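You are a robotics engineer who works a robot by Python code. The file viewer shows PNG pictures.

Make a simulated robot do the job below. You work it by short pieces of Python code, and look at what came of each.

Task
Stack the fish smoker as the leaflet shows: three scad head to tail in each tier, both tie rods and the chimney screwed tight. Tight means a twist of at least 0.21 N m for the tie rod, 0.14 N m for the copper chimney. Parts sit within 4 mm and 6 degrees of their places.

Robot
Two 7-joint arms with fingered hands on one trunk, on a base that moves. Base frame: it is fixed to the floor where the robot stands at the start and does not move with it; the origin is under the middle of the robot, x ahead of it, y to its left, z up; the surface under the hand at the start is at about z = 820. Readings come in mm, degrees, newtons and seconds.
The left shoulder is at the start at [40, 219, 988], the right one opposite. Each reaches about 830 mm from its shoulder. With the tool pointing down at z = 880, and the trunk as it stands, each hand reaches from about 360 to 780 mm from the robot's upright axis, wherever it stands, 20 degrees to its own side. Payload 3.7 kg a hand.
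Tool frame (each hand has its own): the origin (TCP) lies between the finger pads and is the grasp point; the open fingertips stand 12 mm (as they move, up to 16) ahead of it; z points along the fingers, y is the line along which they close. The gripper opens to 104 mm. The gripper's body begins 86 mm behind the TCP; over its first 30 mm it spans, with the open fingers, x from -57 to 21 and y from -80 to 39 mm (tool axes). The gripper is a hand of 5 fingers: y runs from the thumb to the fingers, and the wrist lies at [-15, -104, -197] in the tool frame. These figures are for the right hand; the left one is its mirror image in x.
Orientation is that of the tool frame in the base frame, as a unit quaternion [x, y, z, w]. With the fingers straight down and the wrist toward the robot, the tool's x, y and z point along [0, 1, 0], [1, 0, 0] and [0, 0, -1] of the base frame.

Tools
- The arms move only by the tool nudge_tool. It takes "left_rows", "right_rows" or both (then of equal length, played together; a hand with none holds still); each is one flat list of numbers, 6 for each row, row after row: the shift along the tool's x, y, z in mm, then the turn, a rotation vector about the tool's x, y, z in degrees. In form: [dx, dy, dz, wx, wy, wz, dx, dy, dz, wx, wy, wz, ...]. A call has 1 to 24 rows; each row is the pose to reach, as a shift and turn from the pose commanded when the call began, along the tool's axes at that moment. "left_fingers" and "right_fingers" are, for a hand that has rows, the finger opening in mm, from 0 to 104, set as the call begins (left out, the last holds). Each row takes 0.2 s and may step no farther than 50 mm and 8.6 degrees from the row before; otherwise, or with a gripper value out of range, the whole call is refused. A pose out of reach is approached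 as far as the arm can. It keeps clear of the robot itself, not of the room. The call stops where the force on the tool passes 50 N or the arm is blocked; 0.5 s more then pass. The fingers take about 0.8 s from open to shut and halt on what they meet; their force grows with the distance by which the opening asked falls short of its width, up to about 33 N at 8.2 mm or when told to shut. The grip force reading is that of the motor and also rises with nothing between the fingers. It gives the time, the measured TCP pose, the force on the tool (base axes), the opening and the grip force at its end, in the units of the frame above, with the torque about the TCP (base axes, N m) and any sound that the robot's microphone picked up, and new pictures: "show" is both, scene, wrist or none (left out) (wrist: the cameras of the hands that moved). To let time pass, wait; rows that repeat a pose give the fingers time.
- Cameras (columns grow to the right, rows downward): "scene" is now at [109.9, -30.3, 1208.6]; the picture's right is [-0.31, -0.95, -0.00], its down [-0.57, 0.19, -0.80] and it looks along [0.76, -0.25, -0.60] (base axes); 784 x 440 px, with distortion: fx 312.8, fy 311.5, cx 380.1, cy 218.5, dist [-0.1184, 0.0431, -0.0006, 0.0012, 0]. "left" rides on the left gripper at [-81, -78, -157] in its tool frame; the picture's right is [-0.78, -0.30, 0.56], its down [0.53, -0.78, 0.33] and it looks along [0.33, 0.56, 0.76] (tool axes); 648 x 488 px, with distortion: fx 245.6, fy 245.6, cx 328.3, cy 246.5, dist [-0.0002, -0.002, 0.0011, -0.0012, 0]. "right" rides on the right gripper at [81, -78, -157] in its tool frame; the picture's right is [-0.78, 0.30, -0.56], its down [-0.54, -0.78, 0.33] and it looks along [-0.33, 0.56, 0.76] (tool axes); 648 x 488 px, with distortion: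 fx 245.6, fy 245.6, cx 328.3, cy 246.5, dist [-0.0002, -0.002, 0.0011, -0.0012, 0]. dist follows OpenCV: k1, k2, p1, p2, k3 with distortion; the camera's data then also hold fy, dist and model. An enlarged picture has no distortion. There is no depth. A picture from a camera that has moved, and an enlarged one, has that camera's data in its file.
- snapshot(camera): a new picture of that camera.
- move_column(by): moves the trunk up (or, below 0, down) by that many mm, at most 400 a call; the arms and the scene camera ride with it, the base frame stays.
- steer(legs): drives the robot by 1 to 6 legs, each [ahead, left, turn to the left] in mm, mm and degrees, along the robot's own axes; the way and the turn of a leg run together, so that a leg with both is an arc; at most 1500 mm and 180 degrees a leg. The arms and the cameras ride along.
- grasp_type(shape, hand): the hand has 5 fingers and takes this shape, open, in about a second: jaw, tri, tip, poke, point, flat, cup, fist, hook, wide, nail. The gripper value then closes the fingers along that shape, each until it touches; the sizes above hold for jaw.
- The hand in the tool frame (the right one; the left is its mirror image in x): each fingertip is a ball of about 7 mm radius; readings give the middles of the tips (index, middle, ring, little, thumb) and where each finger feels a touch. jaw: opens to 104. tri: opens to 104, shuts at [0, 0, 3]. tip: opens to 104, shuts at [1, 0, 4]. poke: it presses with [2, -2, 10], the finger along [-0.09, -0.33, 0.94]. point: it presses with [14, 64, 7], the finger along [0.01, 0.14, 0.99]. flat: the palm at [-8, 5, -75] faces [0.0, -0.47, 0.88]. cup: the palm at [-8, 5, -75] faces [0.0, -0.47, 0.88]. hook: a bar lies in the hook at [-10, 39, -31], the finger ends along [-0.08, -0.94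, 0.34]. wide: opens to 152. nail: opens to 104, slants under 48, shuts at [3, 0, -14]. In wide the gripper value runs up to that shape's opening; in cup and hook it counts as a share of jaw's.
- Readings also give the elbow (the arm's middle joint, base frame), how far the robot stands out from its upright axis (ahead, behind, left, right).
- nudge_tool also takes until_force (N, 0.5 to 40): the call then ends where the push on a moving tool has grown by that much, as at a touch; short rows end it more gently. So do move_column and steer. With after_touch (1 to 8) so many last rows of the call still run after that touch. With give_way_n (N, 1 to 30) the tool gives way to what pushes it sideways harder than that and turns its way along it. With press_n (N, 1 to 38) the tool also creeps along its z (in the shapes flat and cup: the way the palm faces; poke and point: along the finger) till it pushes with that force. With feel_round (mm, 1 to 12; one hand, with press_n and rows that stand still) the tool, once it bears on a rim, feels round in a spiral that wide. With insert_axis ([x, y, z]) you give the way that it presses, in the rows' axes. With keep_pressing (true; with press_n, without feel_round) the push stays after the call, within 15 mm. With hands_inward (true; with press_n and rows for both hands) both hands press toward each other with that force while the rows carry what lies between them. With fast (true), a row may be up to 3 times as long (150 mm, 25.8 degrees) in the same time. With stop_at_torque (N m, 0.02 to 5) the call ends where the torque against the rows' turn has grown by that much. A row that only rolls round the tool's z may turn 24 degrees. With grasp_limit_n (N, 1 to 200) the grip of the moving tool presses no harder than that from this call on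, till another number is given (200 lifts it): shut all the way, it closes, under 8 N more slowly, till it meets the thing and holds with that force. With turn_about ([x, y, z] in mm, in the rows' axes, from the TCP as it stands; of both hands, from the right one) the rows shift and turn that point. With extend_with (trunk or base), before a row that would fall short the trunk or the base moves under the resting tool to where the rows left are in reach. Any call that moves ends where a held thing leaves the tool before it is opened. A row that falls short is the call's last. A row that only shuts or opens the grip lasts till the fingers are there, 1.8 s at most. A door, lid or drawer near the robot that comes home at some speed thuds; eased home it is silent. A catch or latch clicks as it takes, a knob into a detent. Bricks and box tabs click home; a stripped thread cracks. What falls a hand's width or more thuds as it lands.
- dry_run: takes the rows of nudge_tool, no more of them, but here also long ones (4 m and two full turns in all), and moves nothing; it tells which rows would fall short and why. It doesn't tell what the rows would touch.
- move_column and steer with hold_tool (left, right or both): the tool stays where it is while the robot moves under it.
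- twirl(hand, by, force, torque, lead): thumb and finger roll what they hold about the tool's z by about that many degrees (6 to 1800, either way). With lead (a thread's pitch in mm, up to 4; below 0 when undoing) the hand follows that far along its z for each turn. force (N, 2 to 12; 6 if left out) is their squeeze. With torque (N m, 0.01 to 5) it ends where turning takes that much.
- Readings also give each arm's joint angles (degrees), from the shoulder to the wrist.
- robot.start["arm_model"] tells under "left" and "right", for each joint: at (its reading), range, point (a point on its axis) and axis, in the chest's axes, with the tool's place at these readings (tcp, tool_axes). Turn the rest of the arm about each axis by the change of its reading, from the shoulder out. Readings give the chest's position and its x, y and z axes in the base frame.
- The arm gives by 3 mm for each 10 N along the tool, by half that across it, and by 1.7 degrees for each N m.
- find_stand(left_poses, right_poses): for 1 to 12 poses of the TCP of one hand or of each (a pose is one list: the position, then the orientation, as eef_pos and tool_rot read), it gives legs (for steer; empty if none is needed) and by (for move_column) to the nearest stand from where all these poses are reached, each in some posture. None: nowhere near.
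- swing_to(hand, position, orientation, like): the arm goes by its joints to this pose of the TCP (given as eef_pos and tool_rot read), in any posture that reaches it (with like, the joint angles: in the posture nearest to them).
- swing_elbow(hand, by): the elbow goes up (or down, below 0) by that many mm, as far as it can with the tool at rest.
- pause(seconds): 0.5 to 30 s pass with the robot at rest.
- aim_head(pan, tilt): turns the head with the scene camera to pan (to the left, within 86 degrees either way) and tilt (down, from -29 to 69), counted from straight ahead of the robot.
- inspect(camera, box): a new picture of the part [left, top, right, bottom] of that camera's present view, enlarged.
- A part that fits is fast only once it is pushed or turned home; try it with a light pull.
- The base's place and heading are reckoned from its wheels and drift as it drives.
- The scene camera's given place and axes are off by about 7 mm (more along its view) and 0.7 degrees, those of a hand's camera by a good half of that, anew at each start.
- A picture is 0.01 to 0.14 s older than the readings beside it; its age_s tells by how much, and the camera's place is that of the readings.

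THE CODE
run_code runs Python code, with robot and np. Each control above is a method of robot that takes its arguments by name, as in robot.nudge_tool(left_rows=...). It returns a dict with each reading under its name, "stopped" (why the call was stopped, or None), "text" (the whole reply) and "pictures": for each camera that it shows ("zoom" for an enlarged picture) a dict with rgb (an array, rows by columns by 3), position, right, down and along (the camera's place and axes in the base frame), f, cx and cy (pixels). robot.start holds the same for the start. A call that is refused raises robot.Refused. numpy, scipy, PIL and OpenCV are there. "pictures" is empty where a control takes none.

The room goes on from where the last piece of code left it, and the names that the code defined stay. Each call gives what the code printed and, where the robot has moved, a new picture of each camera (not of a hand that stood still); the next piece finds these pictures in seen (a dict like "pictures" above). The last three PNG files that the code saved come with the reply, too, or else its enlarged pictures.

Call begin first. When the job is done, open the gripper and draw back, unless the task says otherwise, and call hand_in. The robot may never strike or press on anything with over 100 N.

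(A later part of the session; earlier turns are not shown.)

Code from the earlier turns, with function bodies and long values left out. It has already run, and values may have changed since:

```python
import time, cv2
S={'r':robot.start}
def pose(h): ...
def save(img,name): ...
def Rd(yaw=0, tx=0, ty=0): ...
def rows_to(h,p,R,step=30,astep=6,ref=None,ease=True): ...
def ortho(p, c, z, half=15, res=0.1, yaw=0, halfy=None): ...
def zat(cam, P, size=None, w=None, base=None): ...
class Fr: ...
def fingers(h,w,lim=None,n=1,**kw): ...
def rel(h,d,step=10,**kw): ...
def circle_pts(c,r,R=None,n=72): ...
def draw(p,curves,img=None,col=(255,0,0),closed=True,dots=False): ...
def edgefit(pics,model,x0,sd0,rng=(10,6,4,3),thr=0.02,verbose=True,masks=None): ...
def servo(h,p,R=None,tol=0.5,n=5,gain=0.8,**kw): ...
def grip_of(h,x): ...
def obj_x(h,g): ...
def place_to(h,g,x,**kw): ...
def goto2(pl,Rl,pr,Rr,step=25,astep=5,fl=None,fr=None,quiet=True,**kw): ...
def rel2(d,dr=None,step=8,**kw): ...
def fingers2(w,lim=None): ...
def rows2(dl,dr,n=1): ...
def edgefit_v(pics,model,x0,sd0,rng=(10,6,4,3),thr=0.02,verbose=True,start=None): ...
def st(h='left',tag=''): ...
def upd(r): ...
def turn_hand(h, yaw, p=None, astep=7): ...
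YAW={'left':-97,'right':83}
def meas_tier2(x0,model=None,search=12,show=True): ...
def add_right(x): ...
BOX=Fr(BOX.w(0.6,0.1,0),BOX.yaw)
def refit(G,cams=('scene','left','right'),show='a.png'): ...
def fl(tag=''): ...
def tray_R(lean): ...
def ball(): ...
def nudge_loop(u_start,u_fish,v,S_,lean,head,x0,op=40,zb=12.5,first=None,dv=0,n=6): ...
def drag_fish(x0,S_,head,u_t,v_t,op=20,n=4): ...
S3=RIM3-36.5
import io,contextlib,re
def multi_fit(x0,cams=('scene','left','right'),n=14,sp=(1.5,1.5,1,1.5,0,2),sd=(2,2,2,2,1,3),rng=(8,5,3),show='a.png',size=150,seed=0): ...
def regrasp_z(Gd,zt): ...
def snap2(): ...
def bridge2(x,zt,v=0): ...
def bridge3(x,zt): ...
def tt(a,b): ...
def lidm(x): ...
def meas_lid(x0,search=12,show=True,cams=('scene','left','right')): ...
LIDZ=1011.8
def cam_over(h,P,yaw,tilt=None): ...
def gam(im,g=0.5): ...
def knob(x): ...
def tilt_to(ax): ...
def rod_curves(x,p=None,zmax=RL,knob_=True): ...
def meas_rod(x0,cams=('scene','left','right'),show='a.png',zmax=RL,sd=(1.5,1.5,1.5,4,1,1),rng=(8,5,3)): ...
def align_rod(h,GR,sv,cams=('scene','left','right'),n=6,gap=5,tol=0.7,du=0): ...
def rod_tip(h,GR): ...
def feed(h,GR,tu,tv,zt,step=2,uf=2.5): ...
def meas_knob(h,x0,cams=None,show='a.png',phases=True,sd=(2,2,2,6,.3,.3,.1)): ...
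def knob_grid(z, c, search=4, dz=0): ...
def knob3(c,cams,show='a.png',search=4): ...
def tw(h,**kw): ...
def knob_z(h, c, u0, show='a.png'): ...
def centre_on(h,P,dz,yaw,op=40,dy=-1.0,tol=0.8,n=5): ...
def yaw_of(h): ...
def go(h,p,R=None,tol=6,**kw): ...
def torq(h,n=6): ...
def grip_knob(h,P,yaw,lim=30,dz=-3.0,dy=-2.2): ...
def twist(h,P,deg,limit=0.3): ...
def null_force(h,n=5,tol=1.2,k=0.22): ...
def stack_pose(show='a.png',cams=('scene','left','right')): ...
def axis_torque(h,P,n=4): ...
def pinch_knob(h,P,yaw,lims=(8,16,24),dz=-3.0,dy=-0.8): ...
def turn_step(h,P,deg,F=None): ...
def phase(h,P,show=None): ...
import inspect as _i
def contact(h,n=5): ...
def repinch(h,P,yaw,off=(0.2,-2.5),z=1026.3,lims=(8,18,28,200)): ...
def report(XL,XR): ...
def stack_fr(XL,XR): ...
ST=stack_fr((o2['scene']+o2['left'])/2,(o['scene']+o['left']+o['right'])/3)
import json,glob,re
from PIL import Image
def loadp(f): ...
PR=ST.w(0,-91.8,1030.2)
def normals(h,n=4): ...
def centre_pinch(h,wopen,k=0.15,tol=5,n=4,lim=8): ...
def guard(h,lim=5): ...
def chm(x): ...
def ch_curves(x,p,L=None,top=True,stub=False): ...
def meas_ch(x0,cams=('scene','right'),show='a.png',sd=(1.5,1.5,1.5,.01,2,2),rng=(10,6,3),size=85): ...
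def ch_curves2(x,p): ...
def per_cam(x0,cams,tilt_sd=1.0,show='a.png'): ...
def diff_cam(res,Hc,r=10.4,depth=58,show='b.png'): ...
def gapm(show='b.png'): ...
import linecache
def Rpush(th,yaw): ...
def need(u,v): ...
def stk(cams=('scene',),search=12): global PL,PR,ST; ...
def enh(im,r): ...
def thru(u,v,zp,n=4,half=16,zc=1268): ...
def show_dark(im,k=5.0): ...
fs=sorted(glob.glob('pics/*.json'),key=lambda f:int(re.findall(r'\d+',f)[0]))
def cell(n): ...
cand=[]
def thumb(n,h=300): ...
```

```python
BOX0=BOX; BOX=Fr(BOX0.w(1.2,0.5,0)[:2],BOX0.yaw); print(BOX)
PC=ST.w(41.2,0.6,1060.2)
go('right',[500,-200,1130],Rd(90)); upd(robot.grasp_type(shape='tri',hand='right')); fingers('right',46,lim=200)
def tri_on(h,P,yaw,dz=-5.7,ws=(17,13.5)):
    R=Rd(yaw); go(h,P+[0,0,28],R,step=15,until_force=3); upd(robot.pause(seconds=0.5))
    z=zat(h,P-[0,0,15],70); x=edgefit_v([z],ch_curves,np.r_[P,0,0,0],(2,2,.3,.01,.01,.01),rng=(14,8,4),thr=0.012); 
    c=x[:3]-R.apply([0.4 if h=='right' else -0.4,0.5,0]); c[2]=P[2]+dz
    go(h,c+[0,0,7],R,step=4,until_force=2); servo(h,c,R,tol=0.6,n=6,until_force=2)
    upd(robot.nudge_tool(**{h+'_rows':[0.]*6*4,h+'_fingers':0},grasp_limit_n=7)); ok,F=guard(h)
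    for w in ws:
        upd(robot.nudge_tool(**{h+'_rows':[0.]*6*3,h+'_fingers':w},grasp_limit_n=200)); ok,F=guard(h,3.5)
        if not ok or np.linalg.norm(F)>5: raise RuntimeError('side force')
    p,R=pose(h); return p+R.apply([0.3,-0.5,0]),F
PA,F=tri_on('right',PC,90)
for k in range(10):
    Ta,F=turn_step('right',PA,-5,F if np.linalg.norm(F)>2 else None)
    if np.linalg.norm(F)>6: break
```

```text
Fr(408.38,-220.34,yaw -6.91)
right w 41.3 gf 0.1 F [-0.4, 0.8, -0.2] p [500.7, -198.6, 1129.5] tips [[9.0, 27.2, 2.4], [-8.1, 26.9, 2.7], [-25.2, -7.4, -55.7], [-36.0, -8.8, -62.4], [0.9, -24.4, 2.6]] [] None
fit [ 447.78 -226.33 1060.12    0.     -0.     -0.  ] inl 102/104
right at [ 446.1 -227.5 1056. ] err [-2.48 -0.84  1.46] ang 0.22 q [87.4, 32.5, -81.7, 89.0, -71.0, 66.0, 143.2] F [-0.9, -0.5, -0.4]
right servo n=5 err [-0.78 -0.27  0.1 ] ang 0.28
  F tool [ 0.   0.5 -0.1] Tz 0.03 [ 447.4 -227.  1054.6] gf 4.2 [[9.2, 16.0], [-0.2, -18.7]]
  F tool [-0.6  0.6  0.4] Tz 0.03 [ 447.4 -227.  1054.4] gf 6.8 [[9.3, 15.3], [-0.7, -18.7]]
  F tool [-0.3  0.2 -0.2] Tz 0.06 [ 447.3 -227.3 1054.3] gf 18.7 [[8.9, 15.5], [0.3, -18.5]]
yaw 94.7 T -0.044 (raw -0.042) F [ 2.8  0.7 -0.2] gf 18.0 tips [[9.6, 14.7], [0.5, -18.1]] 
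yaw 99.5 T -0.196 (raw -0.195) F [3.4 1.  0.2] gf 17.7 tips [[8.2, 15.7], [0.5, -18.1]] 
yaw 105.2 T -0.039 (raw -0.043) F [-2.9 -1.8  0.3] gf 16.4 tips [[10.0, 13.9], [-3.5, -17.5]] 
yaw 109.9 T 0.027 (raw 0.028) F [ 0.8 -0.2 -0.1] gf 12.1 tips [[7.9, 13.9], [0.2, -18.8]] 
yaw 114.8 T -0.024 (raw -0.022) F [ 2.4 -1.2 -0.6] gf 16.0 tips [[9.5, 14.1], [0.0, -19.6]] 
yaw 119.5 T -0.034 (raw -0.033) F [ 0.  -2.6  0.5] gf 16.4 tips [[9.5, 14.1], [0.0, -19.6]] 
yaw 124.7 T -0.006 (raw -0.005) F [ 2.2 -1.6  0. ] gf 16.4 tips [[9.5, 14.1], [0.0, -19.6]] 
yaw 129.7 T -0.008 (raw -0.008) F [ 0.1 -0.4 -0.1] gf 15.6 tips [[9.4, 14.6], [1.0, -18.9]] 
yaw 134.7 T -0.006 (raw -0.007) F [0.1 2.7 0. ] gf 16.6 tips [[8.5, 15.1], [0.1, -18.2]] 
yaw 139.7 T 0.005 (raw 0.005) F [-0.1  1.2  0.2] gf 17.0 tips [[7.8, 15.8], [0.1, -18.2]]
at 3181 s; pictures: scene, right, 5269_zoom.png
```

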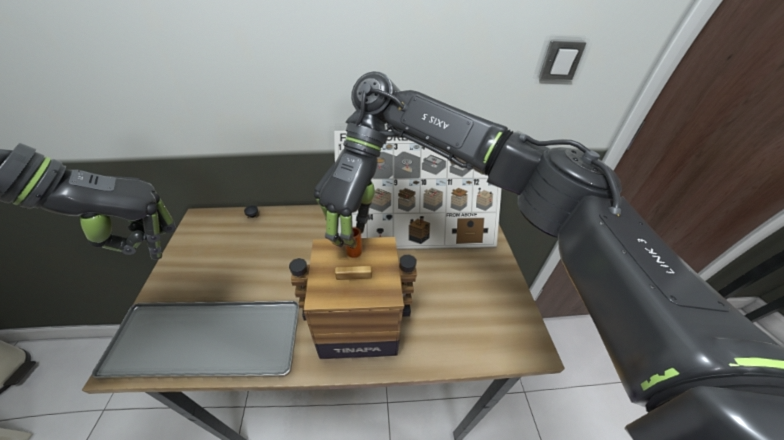

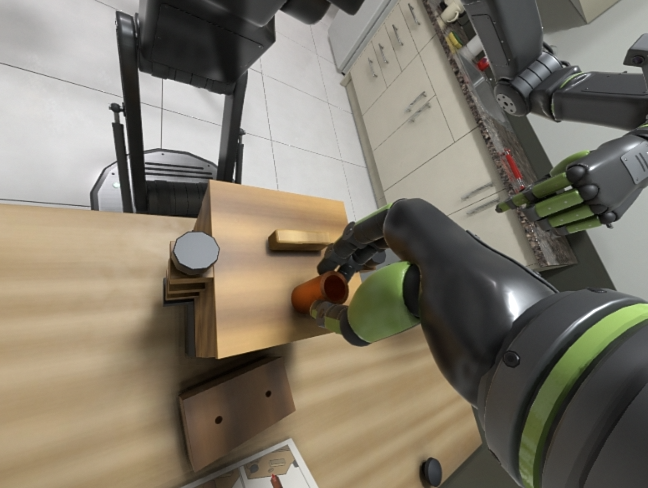

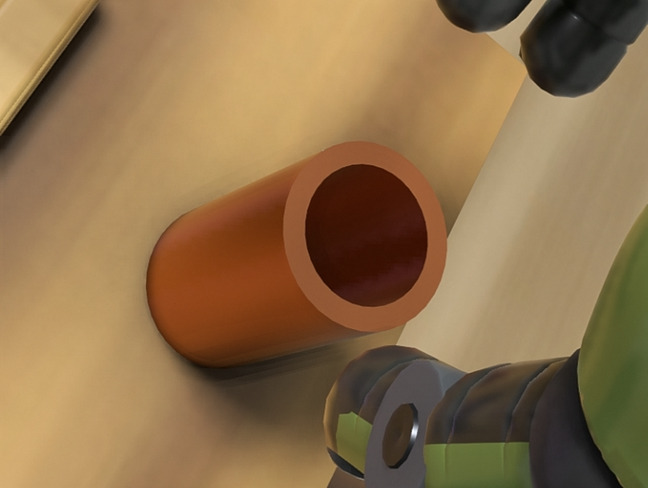

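```python
fingers('right',46); rel('right',[0,0,30],step=5,until_force=2)
YAW['right']=140; turn_hand('right',115,p=PC+[0,0,26])
upd(robot.grasp_type(shape='tip',hand='right')); fingers('right',44); upd(robot.pause(seconds=0.5))
def chz(c='scene'):
    z=zat(c,PC-[0,0,20],75); x=edgefit_v([z],ch_curves,np.r_[PCS[c],0,0,0],(.01,2,3,.01,.01,.01),rng=(14,8,4,3),thr=0.012,verbose=False); PCS[c]=x[:3]; print('top z by',c,np.round(x[:3],2)); save(draw(z,ch_curves(x,z),closed=False),'a.png'); return x[2]
PCS={'scene':PC+[0.6,-0.8,0]}; chz()
z=zat('right',PC-[0,0,15],70); x=edgefit_v([z],ch_curves,np.r_[PC,0,0,0],(2,2,.3,.01,.01,.01),rng=(14,8,4),thr=0.012)
R=Rd(115); c=x[:3]-R.apply([0.2,-1,0]); c[2]=1055.5
go('right',c+[0,0,8],R,step=4,until_force=2); servo('right',c,R,tol=0.7,n=6,until_force=2)
tw('right',by=-480,force=6,lead=-2.7); chz()
```

```text
right w 46.3 gf 0.1 F [-0.1, -0.5, 0.3] p [447.3, -228.8, 1053.7] tips [[8.4, 30.9, 4.6], [-9.0, 30.6, 3.5], [-25.0, -6.8, -58.0], [-37.5, -8.3, -62.1], [0.2, -31.8, 3.0]] [] None
right w 41.8 gf 0.1 F [0.9, -0.2, 0.8] p [448.4, -226.2, 1085.3] tips [[-0.4, 29.6, 4.1], [-8.5, -3.7, -47.4], [-24.7, -7.2, -54.7], [-36.1, -8.2, -62.1], [0.0, -29.4, 2.9]] [] None
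top z by scene [ 448.66 -226.41 1059.83]
fit [ 446.78 -223.88 1060.4     0.     -0.     -0.  ] inl 100/104
right servo n=5 err [ 0.06  0.59 -0.8 ] ang 0.71
right [448.7, -227.8, 1059.6] F [0.23, 0.32, 0.02] T [0.0, -0.03, 0.01] w 48.1 ['fingers rolled: -480.0', 'strokes: 4'] None
top z by scene [ 448.66 -226.39 1062.61]
at 3241 s; pictures: scene, right, a.png
```

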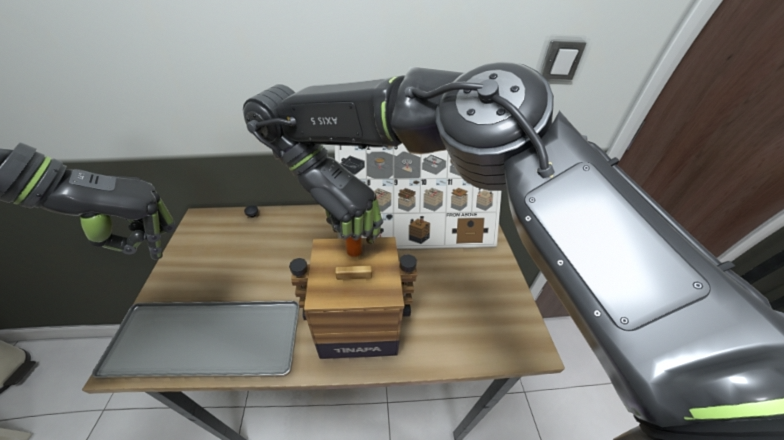

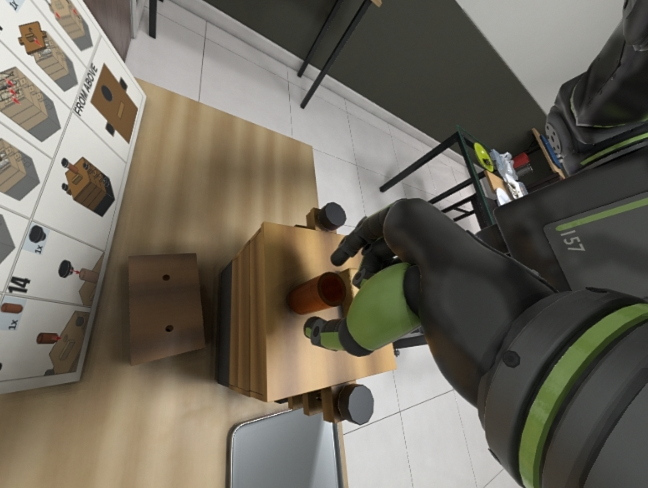

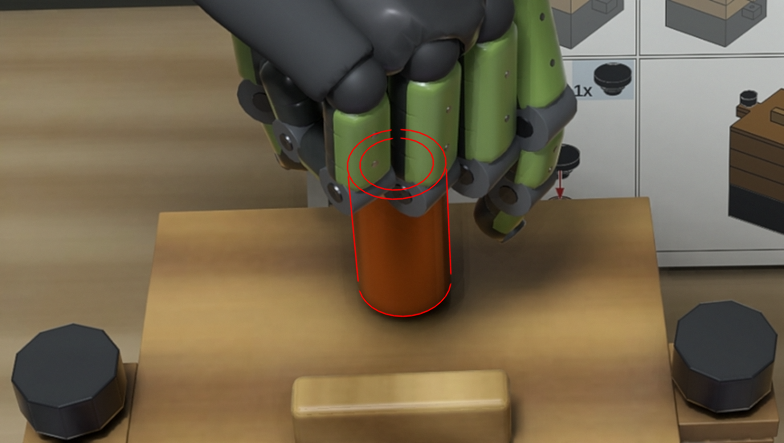

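```python
print(yaw_of('right'),S['r']['right_joint angles'])
rel('right',[0,0,35],step=5,until_force=2); YAW['right']=yaw_of('right')%360
turn_hand('right',85,p=PC+[0,0,36]); print(S['r']['right_joint angles'])
upd(robot.grasp_type(shape='tri',hand='right')); fingers('right',46,lim=200); upd(robot.pause(seconds=0.5))
z0=chz()
```

```text
-125.27534327170694 [107.0, -7.5, -119.2, 52.5, -58.7, 114.4, -3.0]
[125.1, 24.3, -130.4, 90.2, -24.6, 43.0, 124.8]
right w 44.9 gf 0.1 F [0.3, 0.4, 0.4] p [447.0, -226.5, 1096.6] tips [[7.6, 30.3, 4.4], [-9.3, 29.1, 3.9], [-24.7, -7.2, -54.7], [-36.2, -8.7, -61.7], [-0.4, -30.7, 3.0]] [] None
top z by scene [ 448.66 -226.36 1062.62]
at 3253 s; pictures: scene, right, a.png
```

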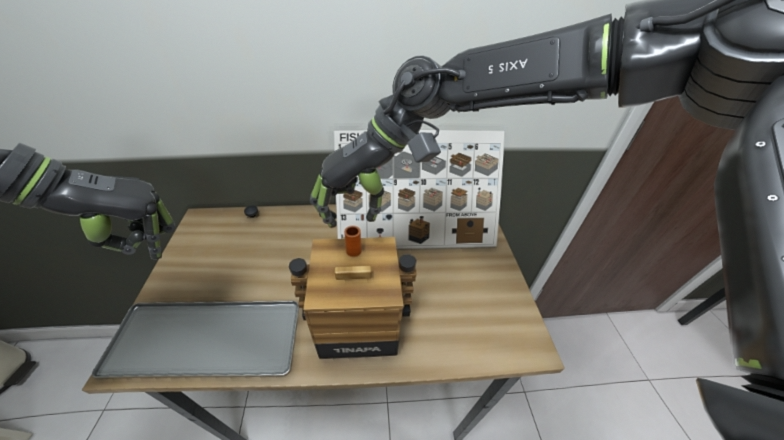

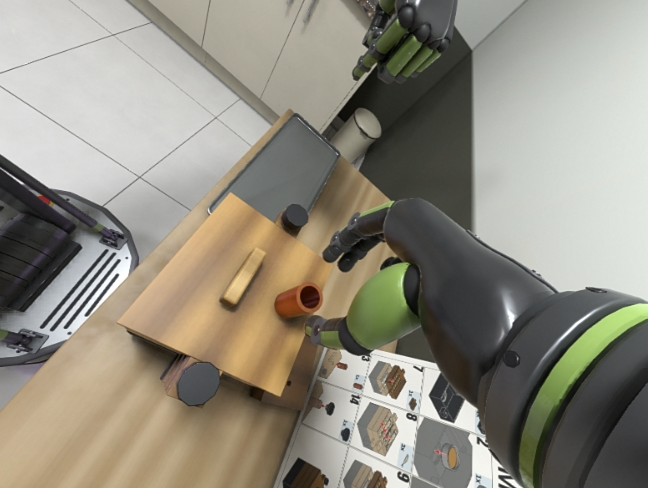

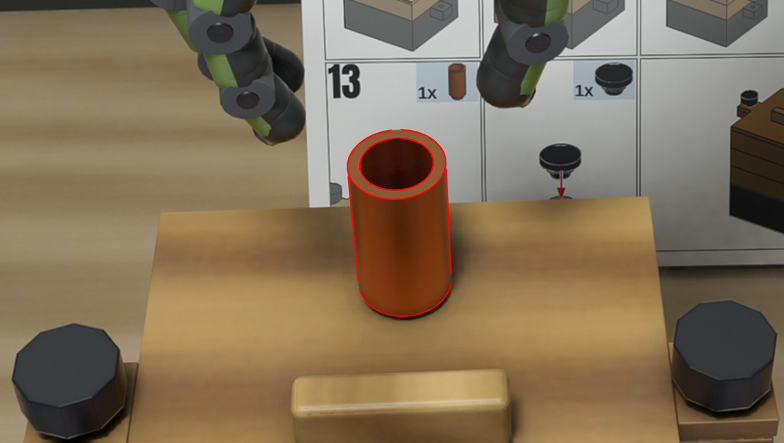

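```python
def wrist_turn(h,deg,rise=0,a=(0.3,-0.5,0),step=6):
    n=int(np.ceil(abs(deg)/step)); rows=[float(x) for k in range(1,n+1) for x in (0,0,-rise*k/n,0,0,deg*k/n)]
    r=upd(robot.nudge_tool(**{h+'_rows':rows},turn_about=[float(x) for x in a],stop_at_torque=0.25))
    print(' turned to %.0f'%yaw_of(h),'F',r[h+'_wrist_force'],'T',r[h+'_wrist_torque'],'z',r[h+'_eef_pos'][2],r['stopped'] or ''); return r
zc=z0+0.3; free=False
PCa=np.array([447.7,-226.0,0])
for k in range(7):
    R=Rd(85); c=PCa-R.apply([0.4,0.5,0]); c[2]=zc-5.7
    if k==0: go('right',c+[0,0,7],R,step=4,until_force=2)
    servo('right',c,R,tol=0.9,n=4,until_force=2)
    upd(robot.nudge_tool(right_rows=[0.]*6*3,right_fingers=0,grasp_limit_n=10)); 
    r=wrist_turn('right',-96,rise=0.6); zc+=0.55
    z_=pose('right')[0][2]; r=rel('right',[0,0,5],step=0.8,until_force=2.5); print(' pull: rose %.1f'%(pose('right')[0][2]-z_),r['right_wrist_force'])
    if not r['stopped'] and r['right_wrist_force'][2]>-1.6: free=True; break
    fingers('right',44,lim=200); YAW['right']=181; turn_hand('right',85)
print(free,k); st('right')
z=zat('scene',PC-[0,0,20],75); save(z['rgb'],'a.png')
```

```text
right at [ 447.5 -229.4 1055.9] err [-0.55 -2.87 -1.32] ang 0.26 q [120.9, 24.5, -131.7, 91.4, -26.0, 38.1, 123.1] F [-0.8, 0.6, 0.0]
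right servo n=3 err [ 0.45  0.13 -0.62] ang 0.32
 turned to -180 F [-0.7, -2.6, -2.2] T [0.0, 0.05, -0.02] z 1056.9 
STOP stopped in row 4 (right hand): the force on the tool changed by as much as was asked; the commanded pose now lies on the row's line, as far along as the tool got
 pull: rose 0.0 [-0.4, -2.3, 0.4]
right w 45.0 gf 0.1 F [0.2, -0.2, 0.1] p [447.0, -225.6, 1058.3] tips [[8.6, 29.0, 4.1], [-9.2, 29.2, 4.9], [-24.7, -7.1, -57.3], [-35.9, -8.4, -61.5], [0.0, -29.9, 2.7]] [] None
right servo n=3 err [ 0.25 -0.47 -0.67] ang 0.25
 turned to -180 F [3.4, -3.7, 0.9] T [-0.05, -0.02, -0.06] z 1057.4 
STOP stopped in row 4 (right hand): the force on the tool changed by as much as was asked; the commanded pose now lies on the row's line, as far along as the tool got
 pull: rose 0.1 [0.4, -3.6, -0.1]
right w 44.1 gf 0.0 F [-0.1, 0.2, 0.3] p [447.5, -225.6, 1058.2] tips [[8.5, 28.4, 3.6], [-8.2, 28.6, 4.1], [-25.0, -7.9, -56.8], [-36.9, -7.5, -62.9], [0.1, -29.9, 2.8]] [] None
right servo n=3 err [ 0.85  0.33 -0.02] ang 0.25
 turned to -179 F [-3.4, -2.0, 1.3] T [-0.02, 0.01, -0.05] z 1058.1 
STOP stopped in row 4 (right hand): the force on the tool changed by as much as was asked; the commanded pose now lies on the row's line, as far along as the tool got
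 pull: rose 0.3 [-3.3, -1.8, 0.8]
right w 44.6 gf 0.0 F [0.0, 0.0, 0.7] p [449.9, -227.0, 1057.9] tips [[8.3, 29.3, 3.3], [-8.8, 28.9, 3.5], [-25.2, -7.4, -54.9], [-36.0, -8.0, -63.0], [0.5, -29.8, 3.3]] [] None
right at [ 446.9 -225.5 1058.2] err [-3.   1.5  0.3] ang 0.59 q [113.2, 29.2, -119.6, 91.5, -42.0, 42.7, 133.7] F [-0.8, 0.5, 0.4]
right servo n=3 err [-0.35  0.63 -0.47] ang 0.07
 turned to -179 F [-1.2, 1.2, 0.5] T [0.0, 0.0, -0.03] z 1057.5 
STOP stopped in row 2 (right hand): the force on the tool changed by as much as was asked; the commanded pose now lies on the row's line, as far along as the tool got
 pull: rose 1.4 [1.3, 0.7, 1.5]
right w 43.5 gf 0.0 F [-0.2, 0.2, 1.1] p [448.0, -226.6, 1058.7] tips [[7.1, 28.7, 3.9], [-8.6, 29.1, 3.8], [-25.3, -6.4, -56.3], [-35.8, -8.6, -63.0], [-1.1, -30.2, 3.0]] [] None
right servo n=3 err [ 0.05 -0.87  0.48] ang 0.12
 turned to -179 F [0.1, -1.5, -1.1] T [0.0, 0.04, -0.06] z 1060.5 
STOP stopped in row 3 (right hand): the force on the tool changed by as much as was asked; the commanded pose now lies on the row's line, as far along as the tool got
 pull: rose -0.2 [-1.5, -2.9, 0.1]
right w 44.1 gf 0.1 F [0.4, 0.8, 0.5] p [448.6, -228.1, 1059.3] tips [[8.5, 28.6, 3.6], [-8.2, 28.8, 3.9], [-25.4, -7.1, -54.7], [-36.5, -9.4, -61.4], [-0.1, -30.8, 2.0]] [] None
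right servo n=3 err [ 2.05 -0.37  0.03] ang 0.45
 turned to -179 F [-0.1, 2.3, 2.8] T [-0.04, 0.03, -0.03] z 1059.9 
STOP stopped in row 2 (right hand): the force on the tool changed by as much as was asked; the commanded pose now lies on the row's line, as far along as the tool got
 pull: rose 0.3 [-1.0, 3.1, 0.7]
right w 44.6 gf 0.0 F [-0.4, -0.8, 0.1] p [449.7, -227.7, 1060.4] tips [[9.1, 28.3, 3.7], [-9.1, 28.9, 4.0], [-25.1, -5.8, -57.0], [-35.8, -8.5, -63.6], [-0.3, -29.8, 3.5]] [] None
right servo n=3 err [ 0.65 -1.77 -0.82] ang 0.26
 turned to -179 F [-0.2, 0.5, 0.2] T [0.03, -0.01, -0.02] z 1062.1 
 pull: rose 3.5 [0.5, -0.8, 0.0]
True 6
 t=3353.6 p [448.9, -226.3, 1065.6] w 19.2 gf 10.1 F [0.5, -0.8, 0.0] tips [[8.8, 14.7, 4.0], [-9.1, 16.3, 4.3], [0.1, -18.9, 3.2]] touch [[5.5, 11.4, 4.1], [-6.0, 11.7, 4.3], [-0.4, -14.6, 2.7]]
at 3354 s; pictures: scene, right, a.png
```

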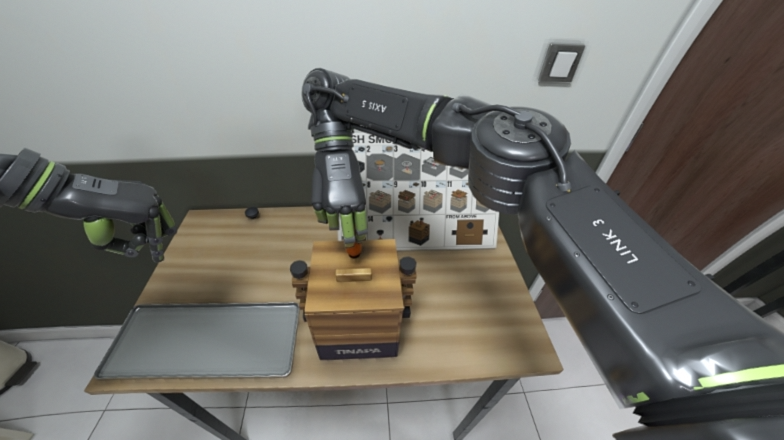

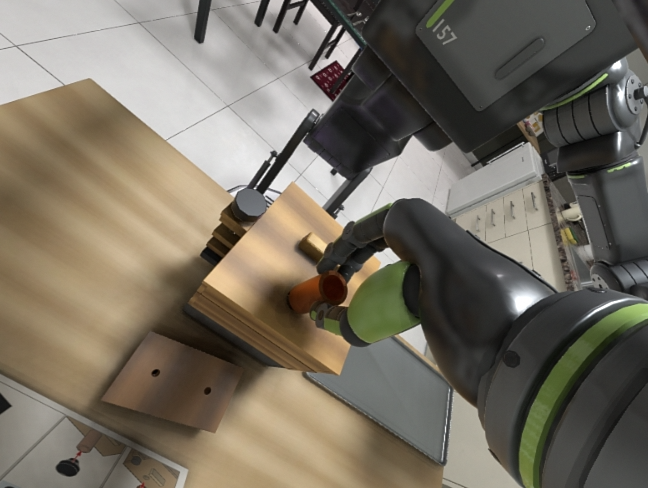

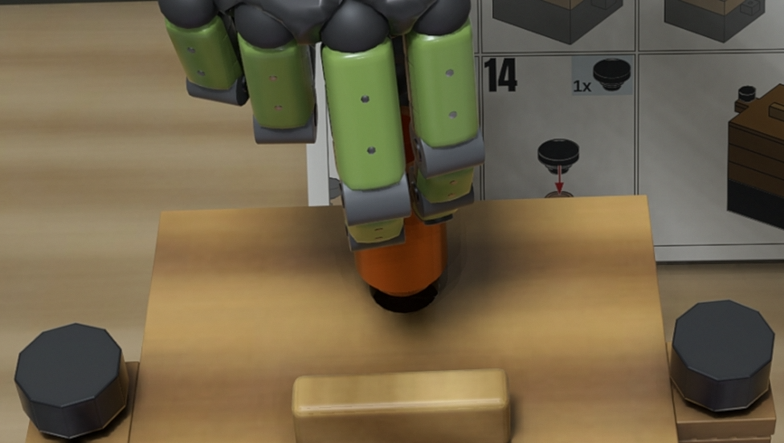

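```python
rel('right',[0,0,55],step=6,until_force=3); YAW['right']=181
turn_hand('right',90,p=np.array([430,-330,1125]),astep=5); st('right')
go('right',[330,-520,1100],Rd(90),step=20); go('right',[295,-550,910],Rd(90),step=15); upd(robot.pause(seconds=0.5))
p,R_=pose('right'); x=meas_ch(np.r_[p+R_.apply([0.5,0.5,-5.5]),0,0,0],cams=('right',),sd=(1.5,1.5,1,.01,1.5,1.5)); GC=grip_of('right',x); print(GC[0],S['r']['right_joint angles'])
```

```text
right at [ 445.7 -226.2 1121.5] err [-3.2  0.1  0.9] ang 0.11 q [111.2, -4.6, -127.1, 39.7, -24.8, 114.4, 38.1] F [0.4, -0.6, -1.0]
 t=3362.4 p [431.9, -330.2, 1126.1] w 19.2 gf 9.6 F [0.1, 0.0, -1.3] tips [[8.8, 14.7, 4.0], [-9.1, 16.3, 4.3], [0.1, -18.9, 3.2]] touch [[6.5, 10.6, 4.4], [-5.6, 12.1, 4.3], [-0.1, -13.9, 3.4]] 
fit [ 297.03 -549.9   916.71   -0.     -0.35    0.48] inl 90/104
top [ -70.02 -340.05  916.71] tip [ -70.46 -340.46  858.71] lean u,v [0.44 0.4 ]
[ 0.77  1.61 -6.81] [106.7, 84.2, -130.9, 103.2, -52.8, 59.5, 89.8]
at 3370 s; pictures: scene, right, a.png
```

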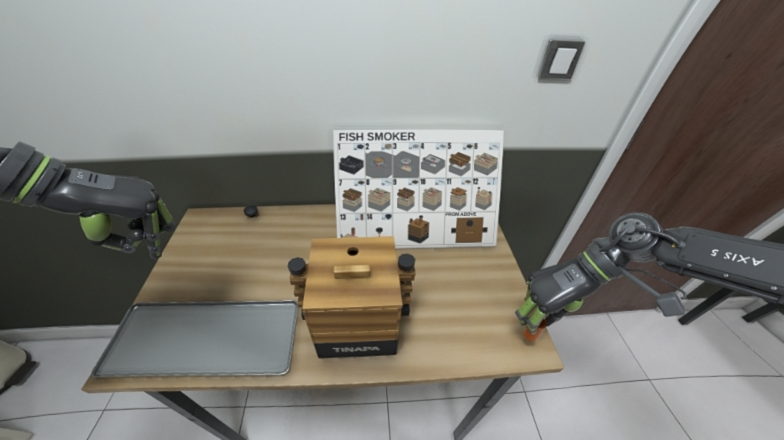

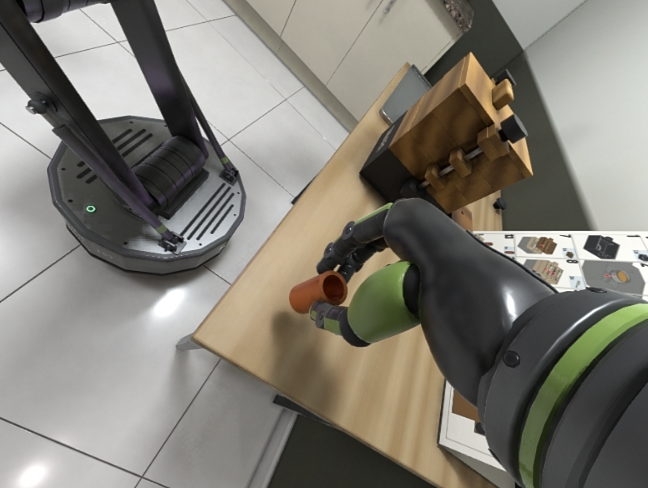

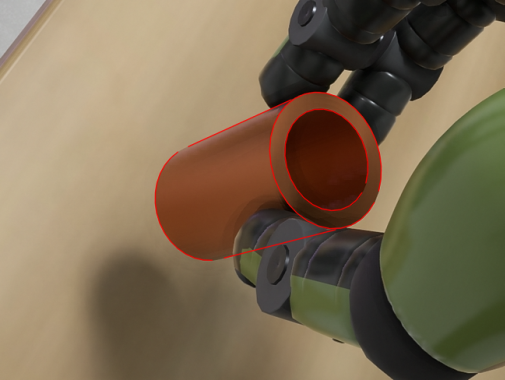

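```python
rel('right',[0,0,-27],step=4,until_force=2); r=rel('right',[0,0,-14],step=1,until_force=1.5); upd(robot.pause(seconds=0.5)); st('right'); print(obj_x('right',GC))
upd(robot.nudge_tool(right_rows=[0.]*6*2,right_fingers=0,grasp_limit_n=4)); fingers('right',32); fingers('right',48,lim=200); upd(robot.pause(seconds=0.5))
x=meas_ch(obj_x('right',GC),cams=('right',),sd=(2,2,1,.01,.5,.5)); CH2=x.copy()
rel('right',[0,0,40],step=5,until_force=2); go('right',[340,-480,1090],Rd(90))
```

```text
STOP stopped in row 14 (right hand): the force on the tool changed by as much as was asked; the commanded pose now lies on the row's line, as far along as the tool got
 t=3376.4 p [295.6, -552.4, 873.2] w 19.3 gf 10.6 F [0.36, 0.14, 0.44] tips [[8.8, 14.7, 4.0], [-9.1, 16.3, 4.3], [0.1, -18.9, 3.2]] touch [[6.0, 10.7, 4.1], [-6.5, 12.2, 3.7], [0.4, -14.1, 2.9]] 
[ 294.83 -550.8   880.01   -0.     -0.35    0.48]
right w 31.5 gf 0.1 F [0.8, -0.8, 0.3] p [295.5, -552.4, 872.9] tips [[8.9, 22.5, 3.9], [-9.6, 22.7, 4.3], [-25.7, -8.1, -57.3], [-36.4, -7.6, -62.0], [-0.1, -24.4, 3.3]] [] None
right w 46.4 gf 0.1 F [-0.5, 0.1, 0.5] p [295.6, -552.4, 873.0] tips [[9.3, 31.2, 3.7], [-8.1, 31.4, 3.6], [-24.7, -6.9, -55.5], [-36.4, -7.6, -62.0], [-0.3, -32.2, 3.2]] [] None
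fit [ 295.17 -549.6   880.02    0.     -0.18    0.16] inl 103/104
top [ -71.9  -339.97  880.02] tip [ -72.04 -340.18  822.02] lean u,v [0.14 0.2 ]
right at [ 339.2 -480.  1094.1] err [-0.8  0.   4.1] ang 0.11 q [118.8, 75.7, -109.4, 106.4, -48.8, 77.5, 118.4] F [0.4, 0.3, 0.3]
at 3384 s; pictures: scene, right, a.png
```

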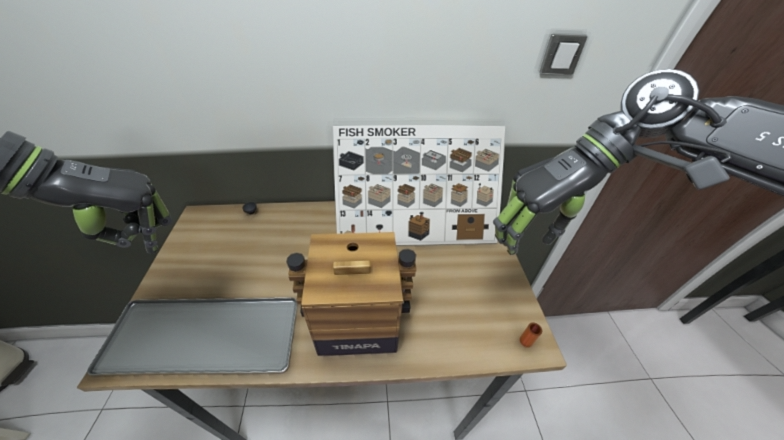

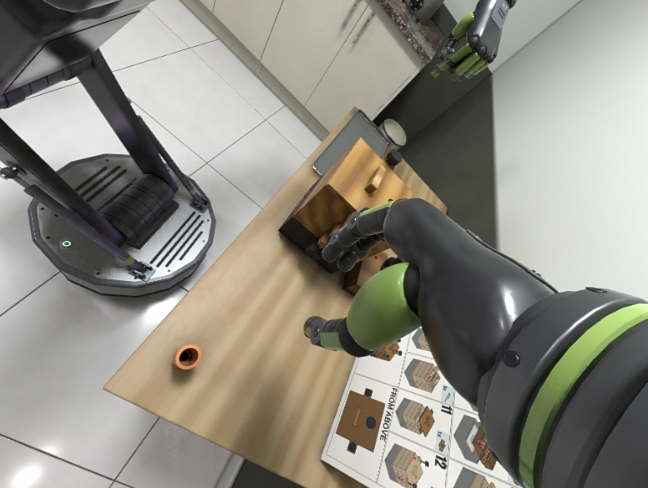

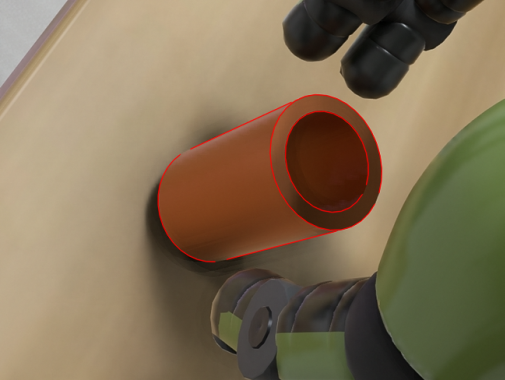

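```python
HC=ST.w(41,0.4,LIDZ)
def thru2(u,v,zp=S3+7,half=26,zc=1225,k=2.2,yaw=83):
    cam_over('right',ST.w(41+u,v,zc),yaw); z=zat('right',HC,40)
    h=edgefit([z],lambda q:[circle_pts(q[:3],10.4,n=40)],HC,(3,3,.1),rng=(25,14,8,4),thr=0.04,verbose=False)
    im=ortho(z,h,zp,half,0.1,ST.yaw)[0].astype(np.float32); o=(255*np.clip(im*k/255,0,1)**0.6).astype(np.uint8); n=o.shape[0]
    for t in range(-25,26,5):
        y=int(round(n/2-t/0.1)); cv2.line(o,(0,y),(14,y),(0,255,0),1); cv2.putText(o,str(t),(16,y+4),cv2.FONT_HERSHEY_SIMPLEX,.4,(0,160,0),1); cv2.line(o,(y,0),(y,10),(0,255,0),1)
    return o
go('right',[430,-330,1110],Rd(83))
ims=[thru2(-56,0),thru2(56,0),thru2(56,-60)]
save(np.hstack(ims),'a.png')
```

```text
right at [ 430.1 -330.6 1105.2] err [ 0.1 -0.6 -4.8] ang 0.20 q [114.9, 47.8, -108.6, 96.6, -49.4, 59.7, 136.3] F [-0.7, 0.0, -0.4]
right servo n=2 err [-0.29  1.69  1.5 ] ang 0.41
right at [ 593.8 -161.7 1067.2] err [ 0.51  2.94 -0.8 ] ang 0.11 q [96.4, -4.7, -100.5, 18.0, -44.6, 74.6, 115.8] F [1.0, -0.4, 0.4]
right servo n=2 err [ 0.61  1.14 -2.2 ] ang 0.36
right at [ 583.3 -225.5 1068.6] err [-2.84 -1.29  0.6 ] ang 0.16 q [98.6, 11.1, -101.0, 39.4, -45.9, 70.4, 119.3] F [0.0, 0.7, -0.1]
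right servo n=1 err [-0.44  0.01 -0.4 ] ang 0.16
at 3400 s; pictures: scene, right, a.png
```

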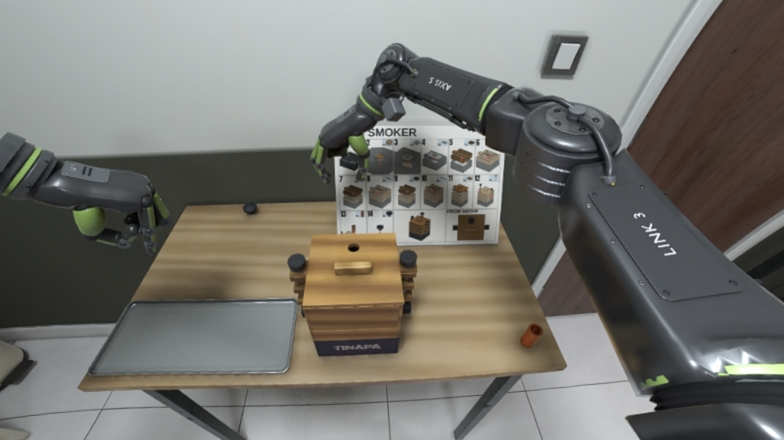

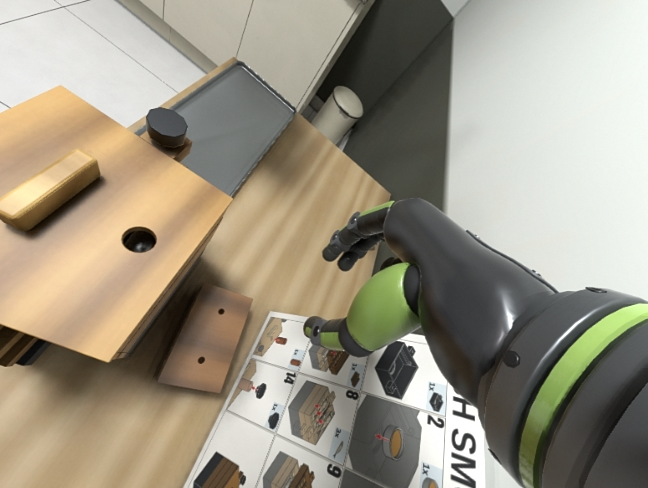

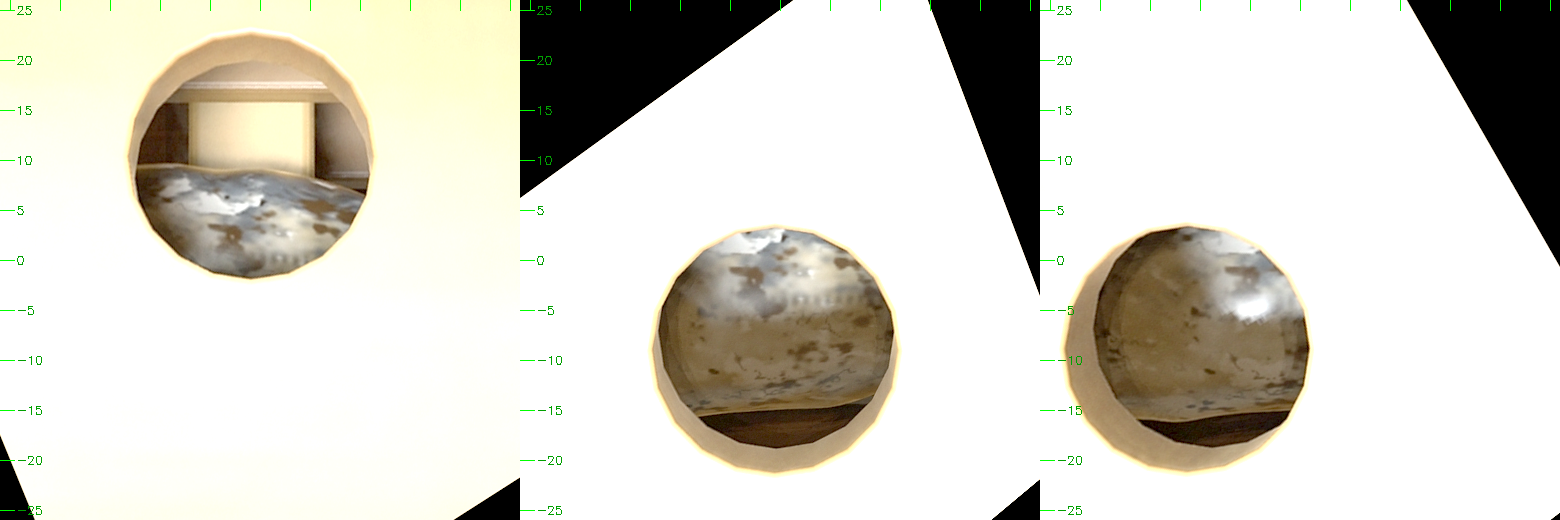

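```python
def pinch_flat(h,P,yaw,ws=(19,14),dz=-3.7,bias=0):
    sx=0.3 if h=='right' else 0.0
    fingers(h,42,lim=200); p=pose(h)[0]
    if p[2]<P[2]+12: rel(h,[0,0,P[2]+16-p[2]],step=5,until_force=3)
    turn_hand(h,yaw,p=np.array(P)+[0,0,17]); upd(robot.pause(seconds=0.5))
    PX,ph,s=knob_grid(zat(h,P,55),np.array(P,float),5); assert s>0.55
    yaw=yaw+((ph+18+bias-yaw+18)%36-18); R=Rd(yaw); YAW[h]=yaw; print(' own',BOX.l(PX),'ph',ph,'%.2f'%s,'yaw',yaw)
    go(h,PX-R.apply([sx,-1,0])+[0,0,4],R,step=3,astep=3,until_force=3)
    for k in range(4):
        c_=PX-R.apply([sx,-1,0]); c_[2]=P[2]+dz
        with contextlib.redirect_stdout(io.StringIO()): servo(h,c_,R,tol=0.6,n=5,until_force=3)
        upd(robot.pause(seconds=0.5)); PX,ph,s=knob_grid(zat(h,P,55),np.array(P,float),5); p,R_=pose(h); kt=R_.inv().apply(PX-p)
        if abs(kt[0]-sx)<0.7 and abs(kt[1]+1)<1.5 and abs(kt[2]-dz)<1.5: break
    print(' in tool',kt,k)
    upd(robot.nudge_tool(**{h+'_rows':[0.]*6*4,h+'_fingers':0},grasp_limit_n=8)); ok,F=guard(h,2.5)
    for w in ws:
        if not ok: break
        upd(robot.nudge_tool(**{h+'_rows':[0.]*6*3,h+'_fingers':w},grasp_limit_n=200)); ok,F=guard(h,3.5)
    if not ok: fingers(h,42); return None,ph
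    p,R=pose(h); PA=p+R.apply([0,-1.0,0]); PA[2]=P[2]; return PA,ph
def kturn(h,PA,deg,n,tmax=0.42,every=2,P=None,stop=None):
    Ts=[]
    for k in range(n):
        Ta,F=turn_step(h,PA,deg,None); Ts.append(Ta); Ft=pose(h)[1].inv().apply(F)
        if every and k%every==every-1: phase(h,P if P is not None else PA)
        if abs(Ta)>tmax or abs(Ft[0])>5.5 or np.linalg.norm(F)>8 or (stop and stop(Ts)): break
    return Ts
go('right',[450,-300,1100],Rd(90)); upd(robot.grasp_type(shape='tip',hand='right')); YAW['right']=90
upd(robot.pause(seconds=0.5)); stk()
PA,ph=pinch_flat('right',PR,105)
if PA is not None: Ts=kturn('right',PA,-3,10,P=PR)
```

```text
right at [ 449.9 -302.1 1097.5] err [-0.1 -2.1 -2.5] ang 0.73 q [108.7, 41.1, -103.4, 88.4, -48.0, 63.5, 128.5] F [0.4, -0.7, 0.3]
centre [  -1.3    -0.41 1030.2 ] shift [-0.05  0.04] rot 0.02 dist 183.6
right w 40.8 gf 0.1 F [0.3, 0.7, -0.4] p [449.8, -302.0, 1097.5] tips [[0.1, 27.9, 4.5], [-8.8, -4.6, -47.6], [-24.7, -6.9, -55.5], [-35.9, -8.5, -61.2], [-0.2, -28.5, 2.8]] [] None
 own [  -2.35  -93.06 1030.2 ] ph 15.0 0.78 yaw 105.0
 in tool [-1.88  0.41 -4.4 ] 3
  F tool [ 0.4 -0.7  0.6] Tz 0.02 [ 395.1 -312.  1025.9] gf 8.5 [[0.3, 17.9], [-0.2, -22.0]]
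  F tool [ 1.5 -0.4 -0.2] Tz 0.01 [ 394.8 -311.8 1026.1] gf 14.7 [[0.3, 17.9], [-0.2, -22.0]]
Traceback (most recent call last):
  File "code336", line 18, in pinch_flat
    upd(robot.nudge_tool(**{h+'_rows':[0.]*6*3,h+'_fingers':w},grasp_limit_n=200)); ok,F=guard(h,3.5)
                                                                                         ~~~~~^^^^^^^
  File "code283", line 2, in guard
    T,F,s=torq(h,2); p,R=pose(h); Ft=R.inv().apply(F); r=S['r']; print('  F tool',np.round(Ft,1),'Tz %.2f'%T[2],p,'gf',r[h+'_finger_force'],[r[h+'_fingertips'][i][:2] for i in (0,4)])
          ~~~~^^^^^
  File "code232", line 10, in torq
    r=upd(robot.nudge_tool(**{h+'_rows':[0.]*6})); T.append(r[h+'_wrist_torque']); F.append(r[h+'_wrist_force'])
  File "code74", line 5, in upd
    if r.get('stopped') and 'left the tool' in r['stopped']: raise Slip(r['stopped'])
                                                             ^^^^^^^^^^^^^^^^^^^^^^^^
Slip: stopped in row 1 (right hand): the held thing left the tool; the commanded pose is now the measured one
at 3435 s; pictures: scene, right, 5500_zoom.png, 5508_zoom.png, 5516_zoom.png
```

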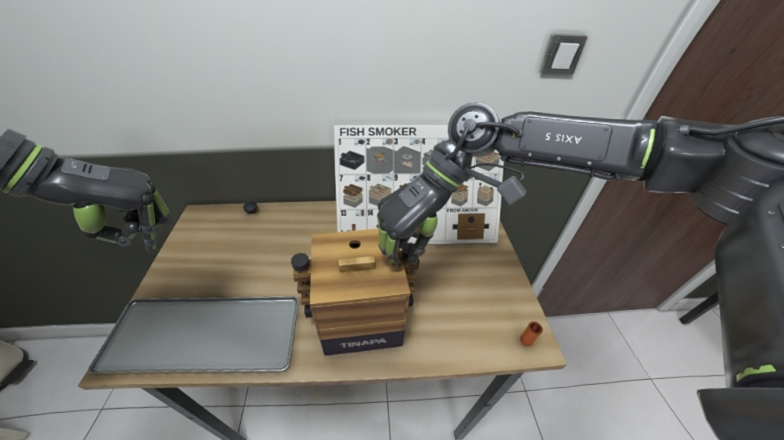

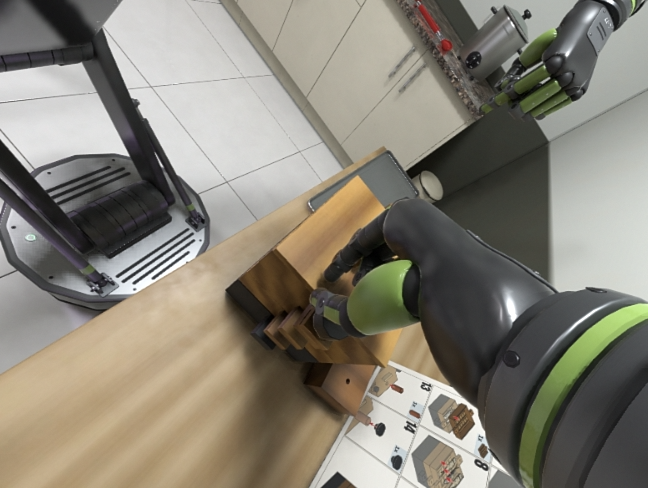

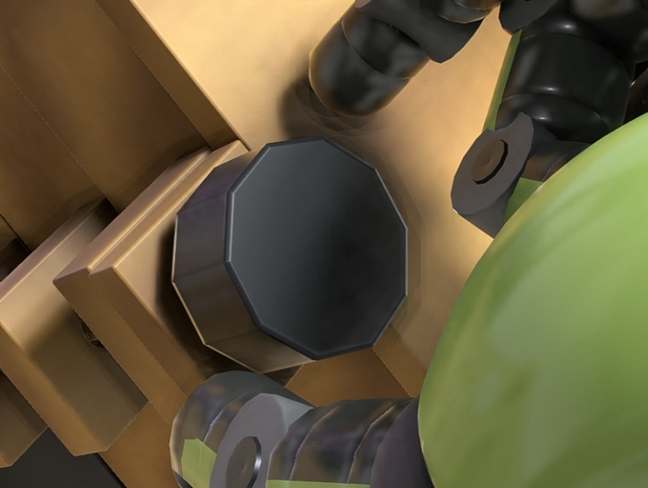

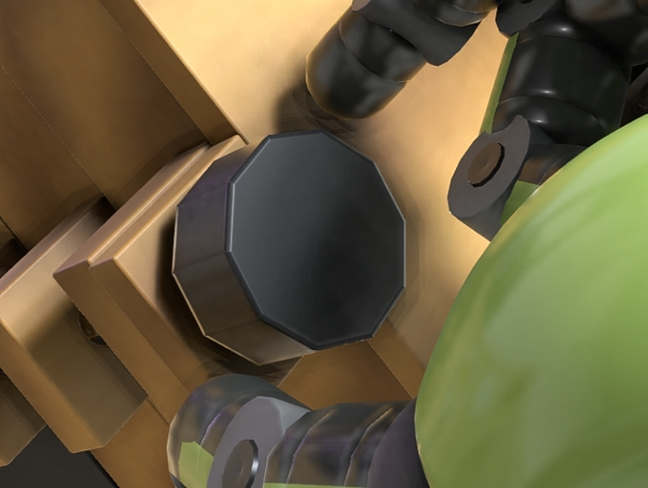

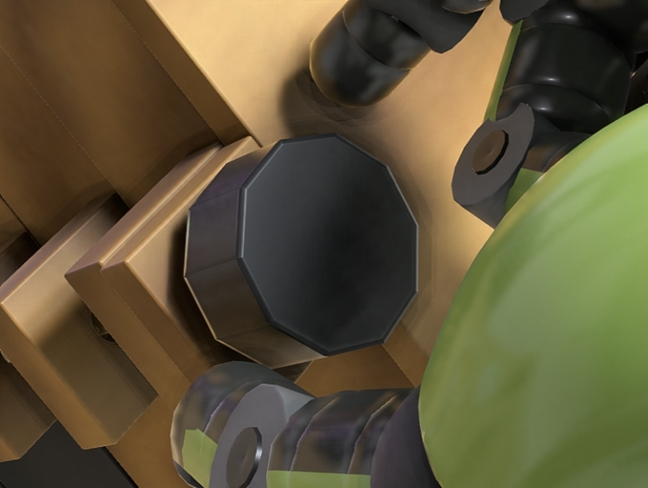

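```python
r=upd(robot.pause(seconds=0.5)); st('right'); p,R=pose('right'); Ft=R.inv().apply(r['right_mean force']); print(Ft)
fingers('right',44,lim=200); st('right')
rel('right',[0,0,30],step=5,until_force=5)
go('right',[400,-380,1100],Rd(100)); upd(robot.grasp_type(shape='tri',hand='right')); fingers('right',46,lim=200); upd(robot.pause(seconds=0.5)); stk()
```

```text
t=3435.4 p [393.3, -312.0, 1026.8] w 16.9 gf 0.1 F [-0.27, -2.93, -0.18] tips [[1.2, 13.6, 4.0], [-9.4, -3.9, -47.0], [-10.8, -32.9, 3.8]] touch [None, None, [-10.8, -27.2, 4.0]] 
[ 1.02 -2.76  0.2 ]
right w 44.8 gf 0.1 F [0.1, -1.1, 1.1] p [393.3, -311.5, 1027.0] tips [[0.1, 28.8, 4.3], [-9.4, -3.9, -47.0], [-24.9, -6.7, -55.7], [-36.4, -8.3, -61.9], [0.5, -31.1, 3.2]] ['right_touch: [-, -, -, -, [-4.5, -25.1, 3.7]]'] None
 t=3437.5 p [393.3, -311.5, 1027.0] w 44.8 gf 0.1 F [-0.95, 0.43, 0.77] tips [[0.1, 28.8, 4.3], [-9.4, -3.9, -47.0], [0.5, -31.1, 3.2]] touch [None, None, [-4.5, -25.1, 3.7]] 
right at [ 391.6 -309.2 1058.4] err [-1.7  2.3  1.4] ang 0.00 q [106.3, 44.8, -104.6, 97.9, -47.2, 65.4, 118.0] F [0.2, -0.4, 0.0]
right w 43.8 gf 0.0 F [-0.3, 0.2, 0.2] p [399.6, -379.6, 1099.2] tips [[9.5, 30.6, 4.4], [-8.5, 30.3, 4.1], [-24.4, -6.7, -55.0], [-36.4, -8.3, -61.9], [0.4, -30.8, 2.6]] [] None
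centre [   2.34   -6.54 1030.2 ] shift [ 3.59 -6.09] rot 5.53 dist 183.5
at 3444 s; pictures: scene, right, 5534_zoom.png, 5536_zoom.png
```

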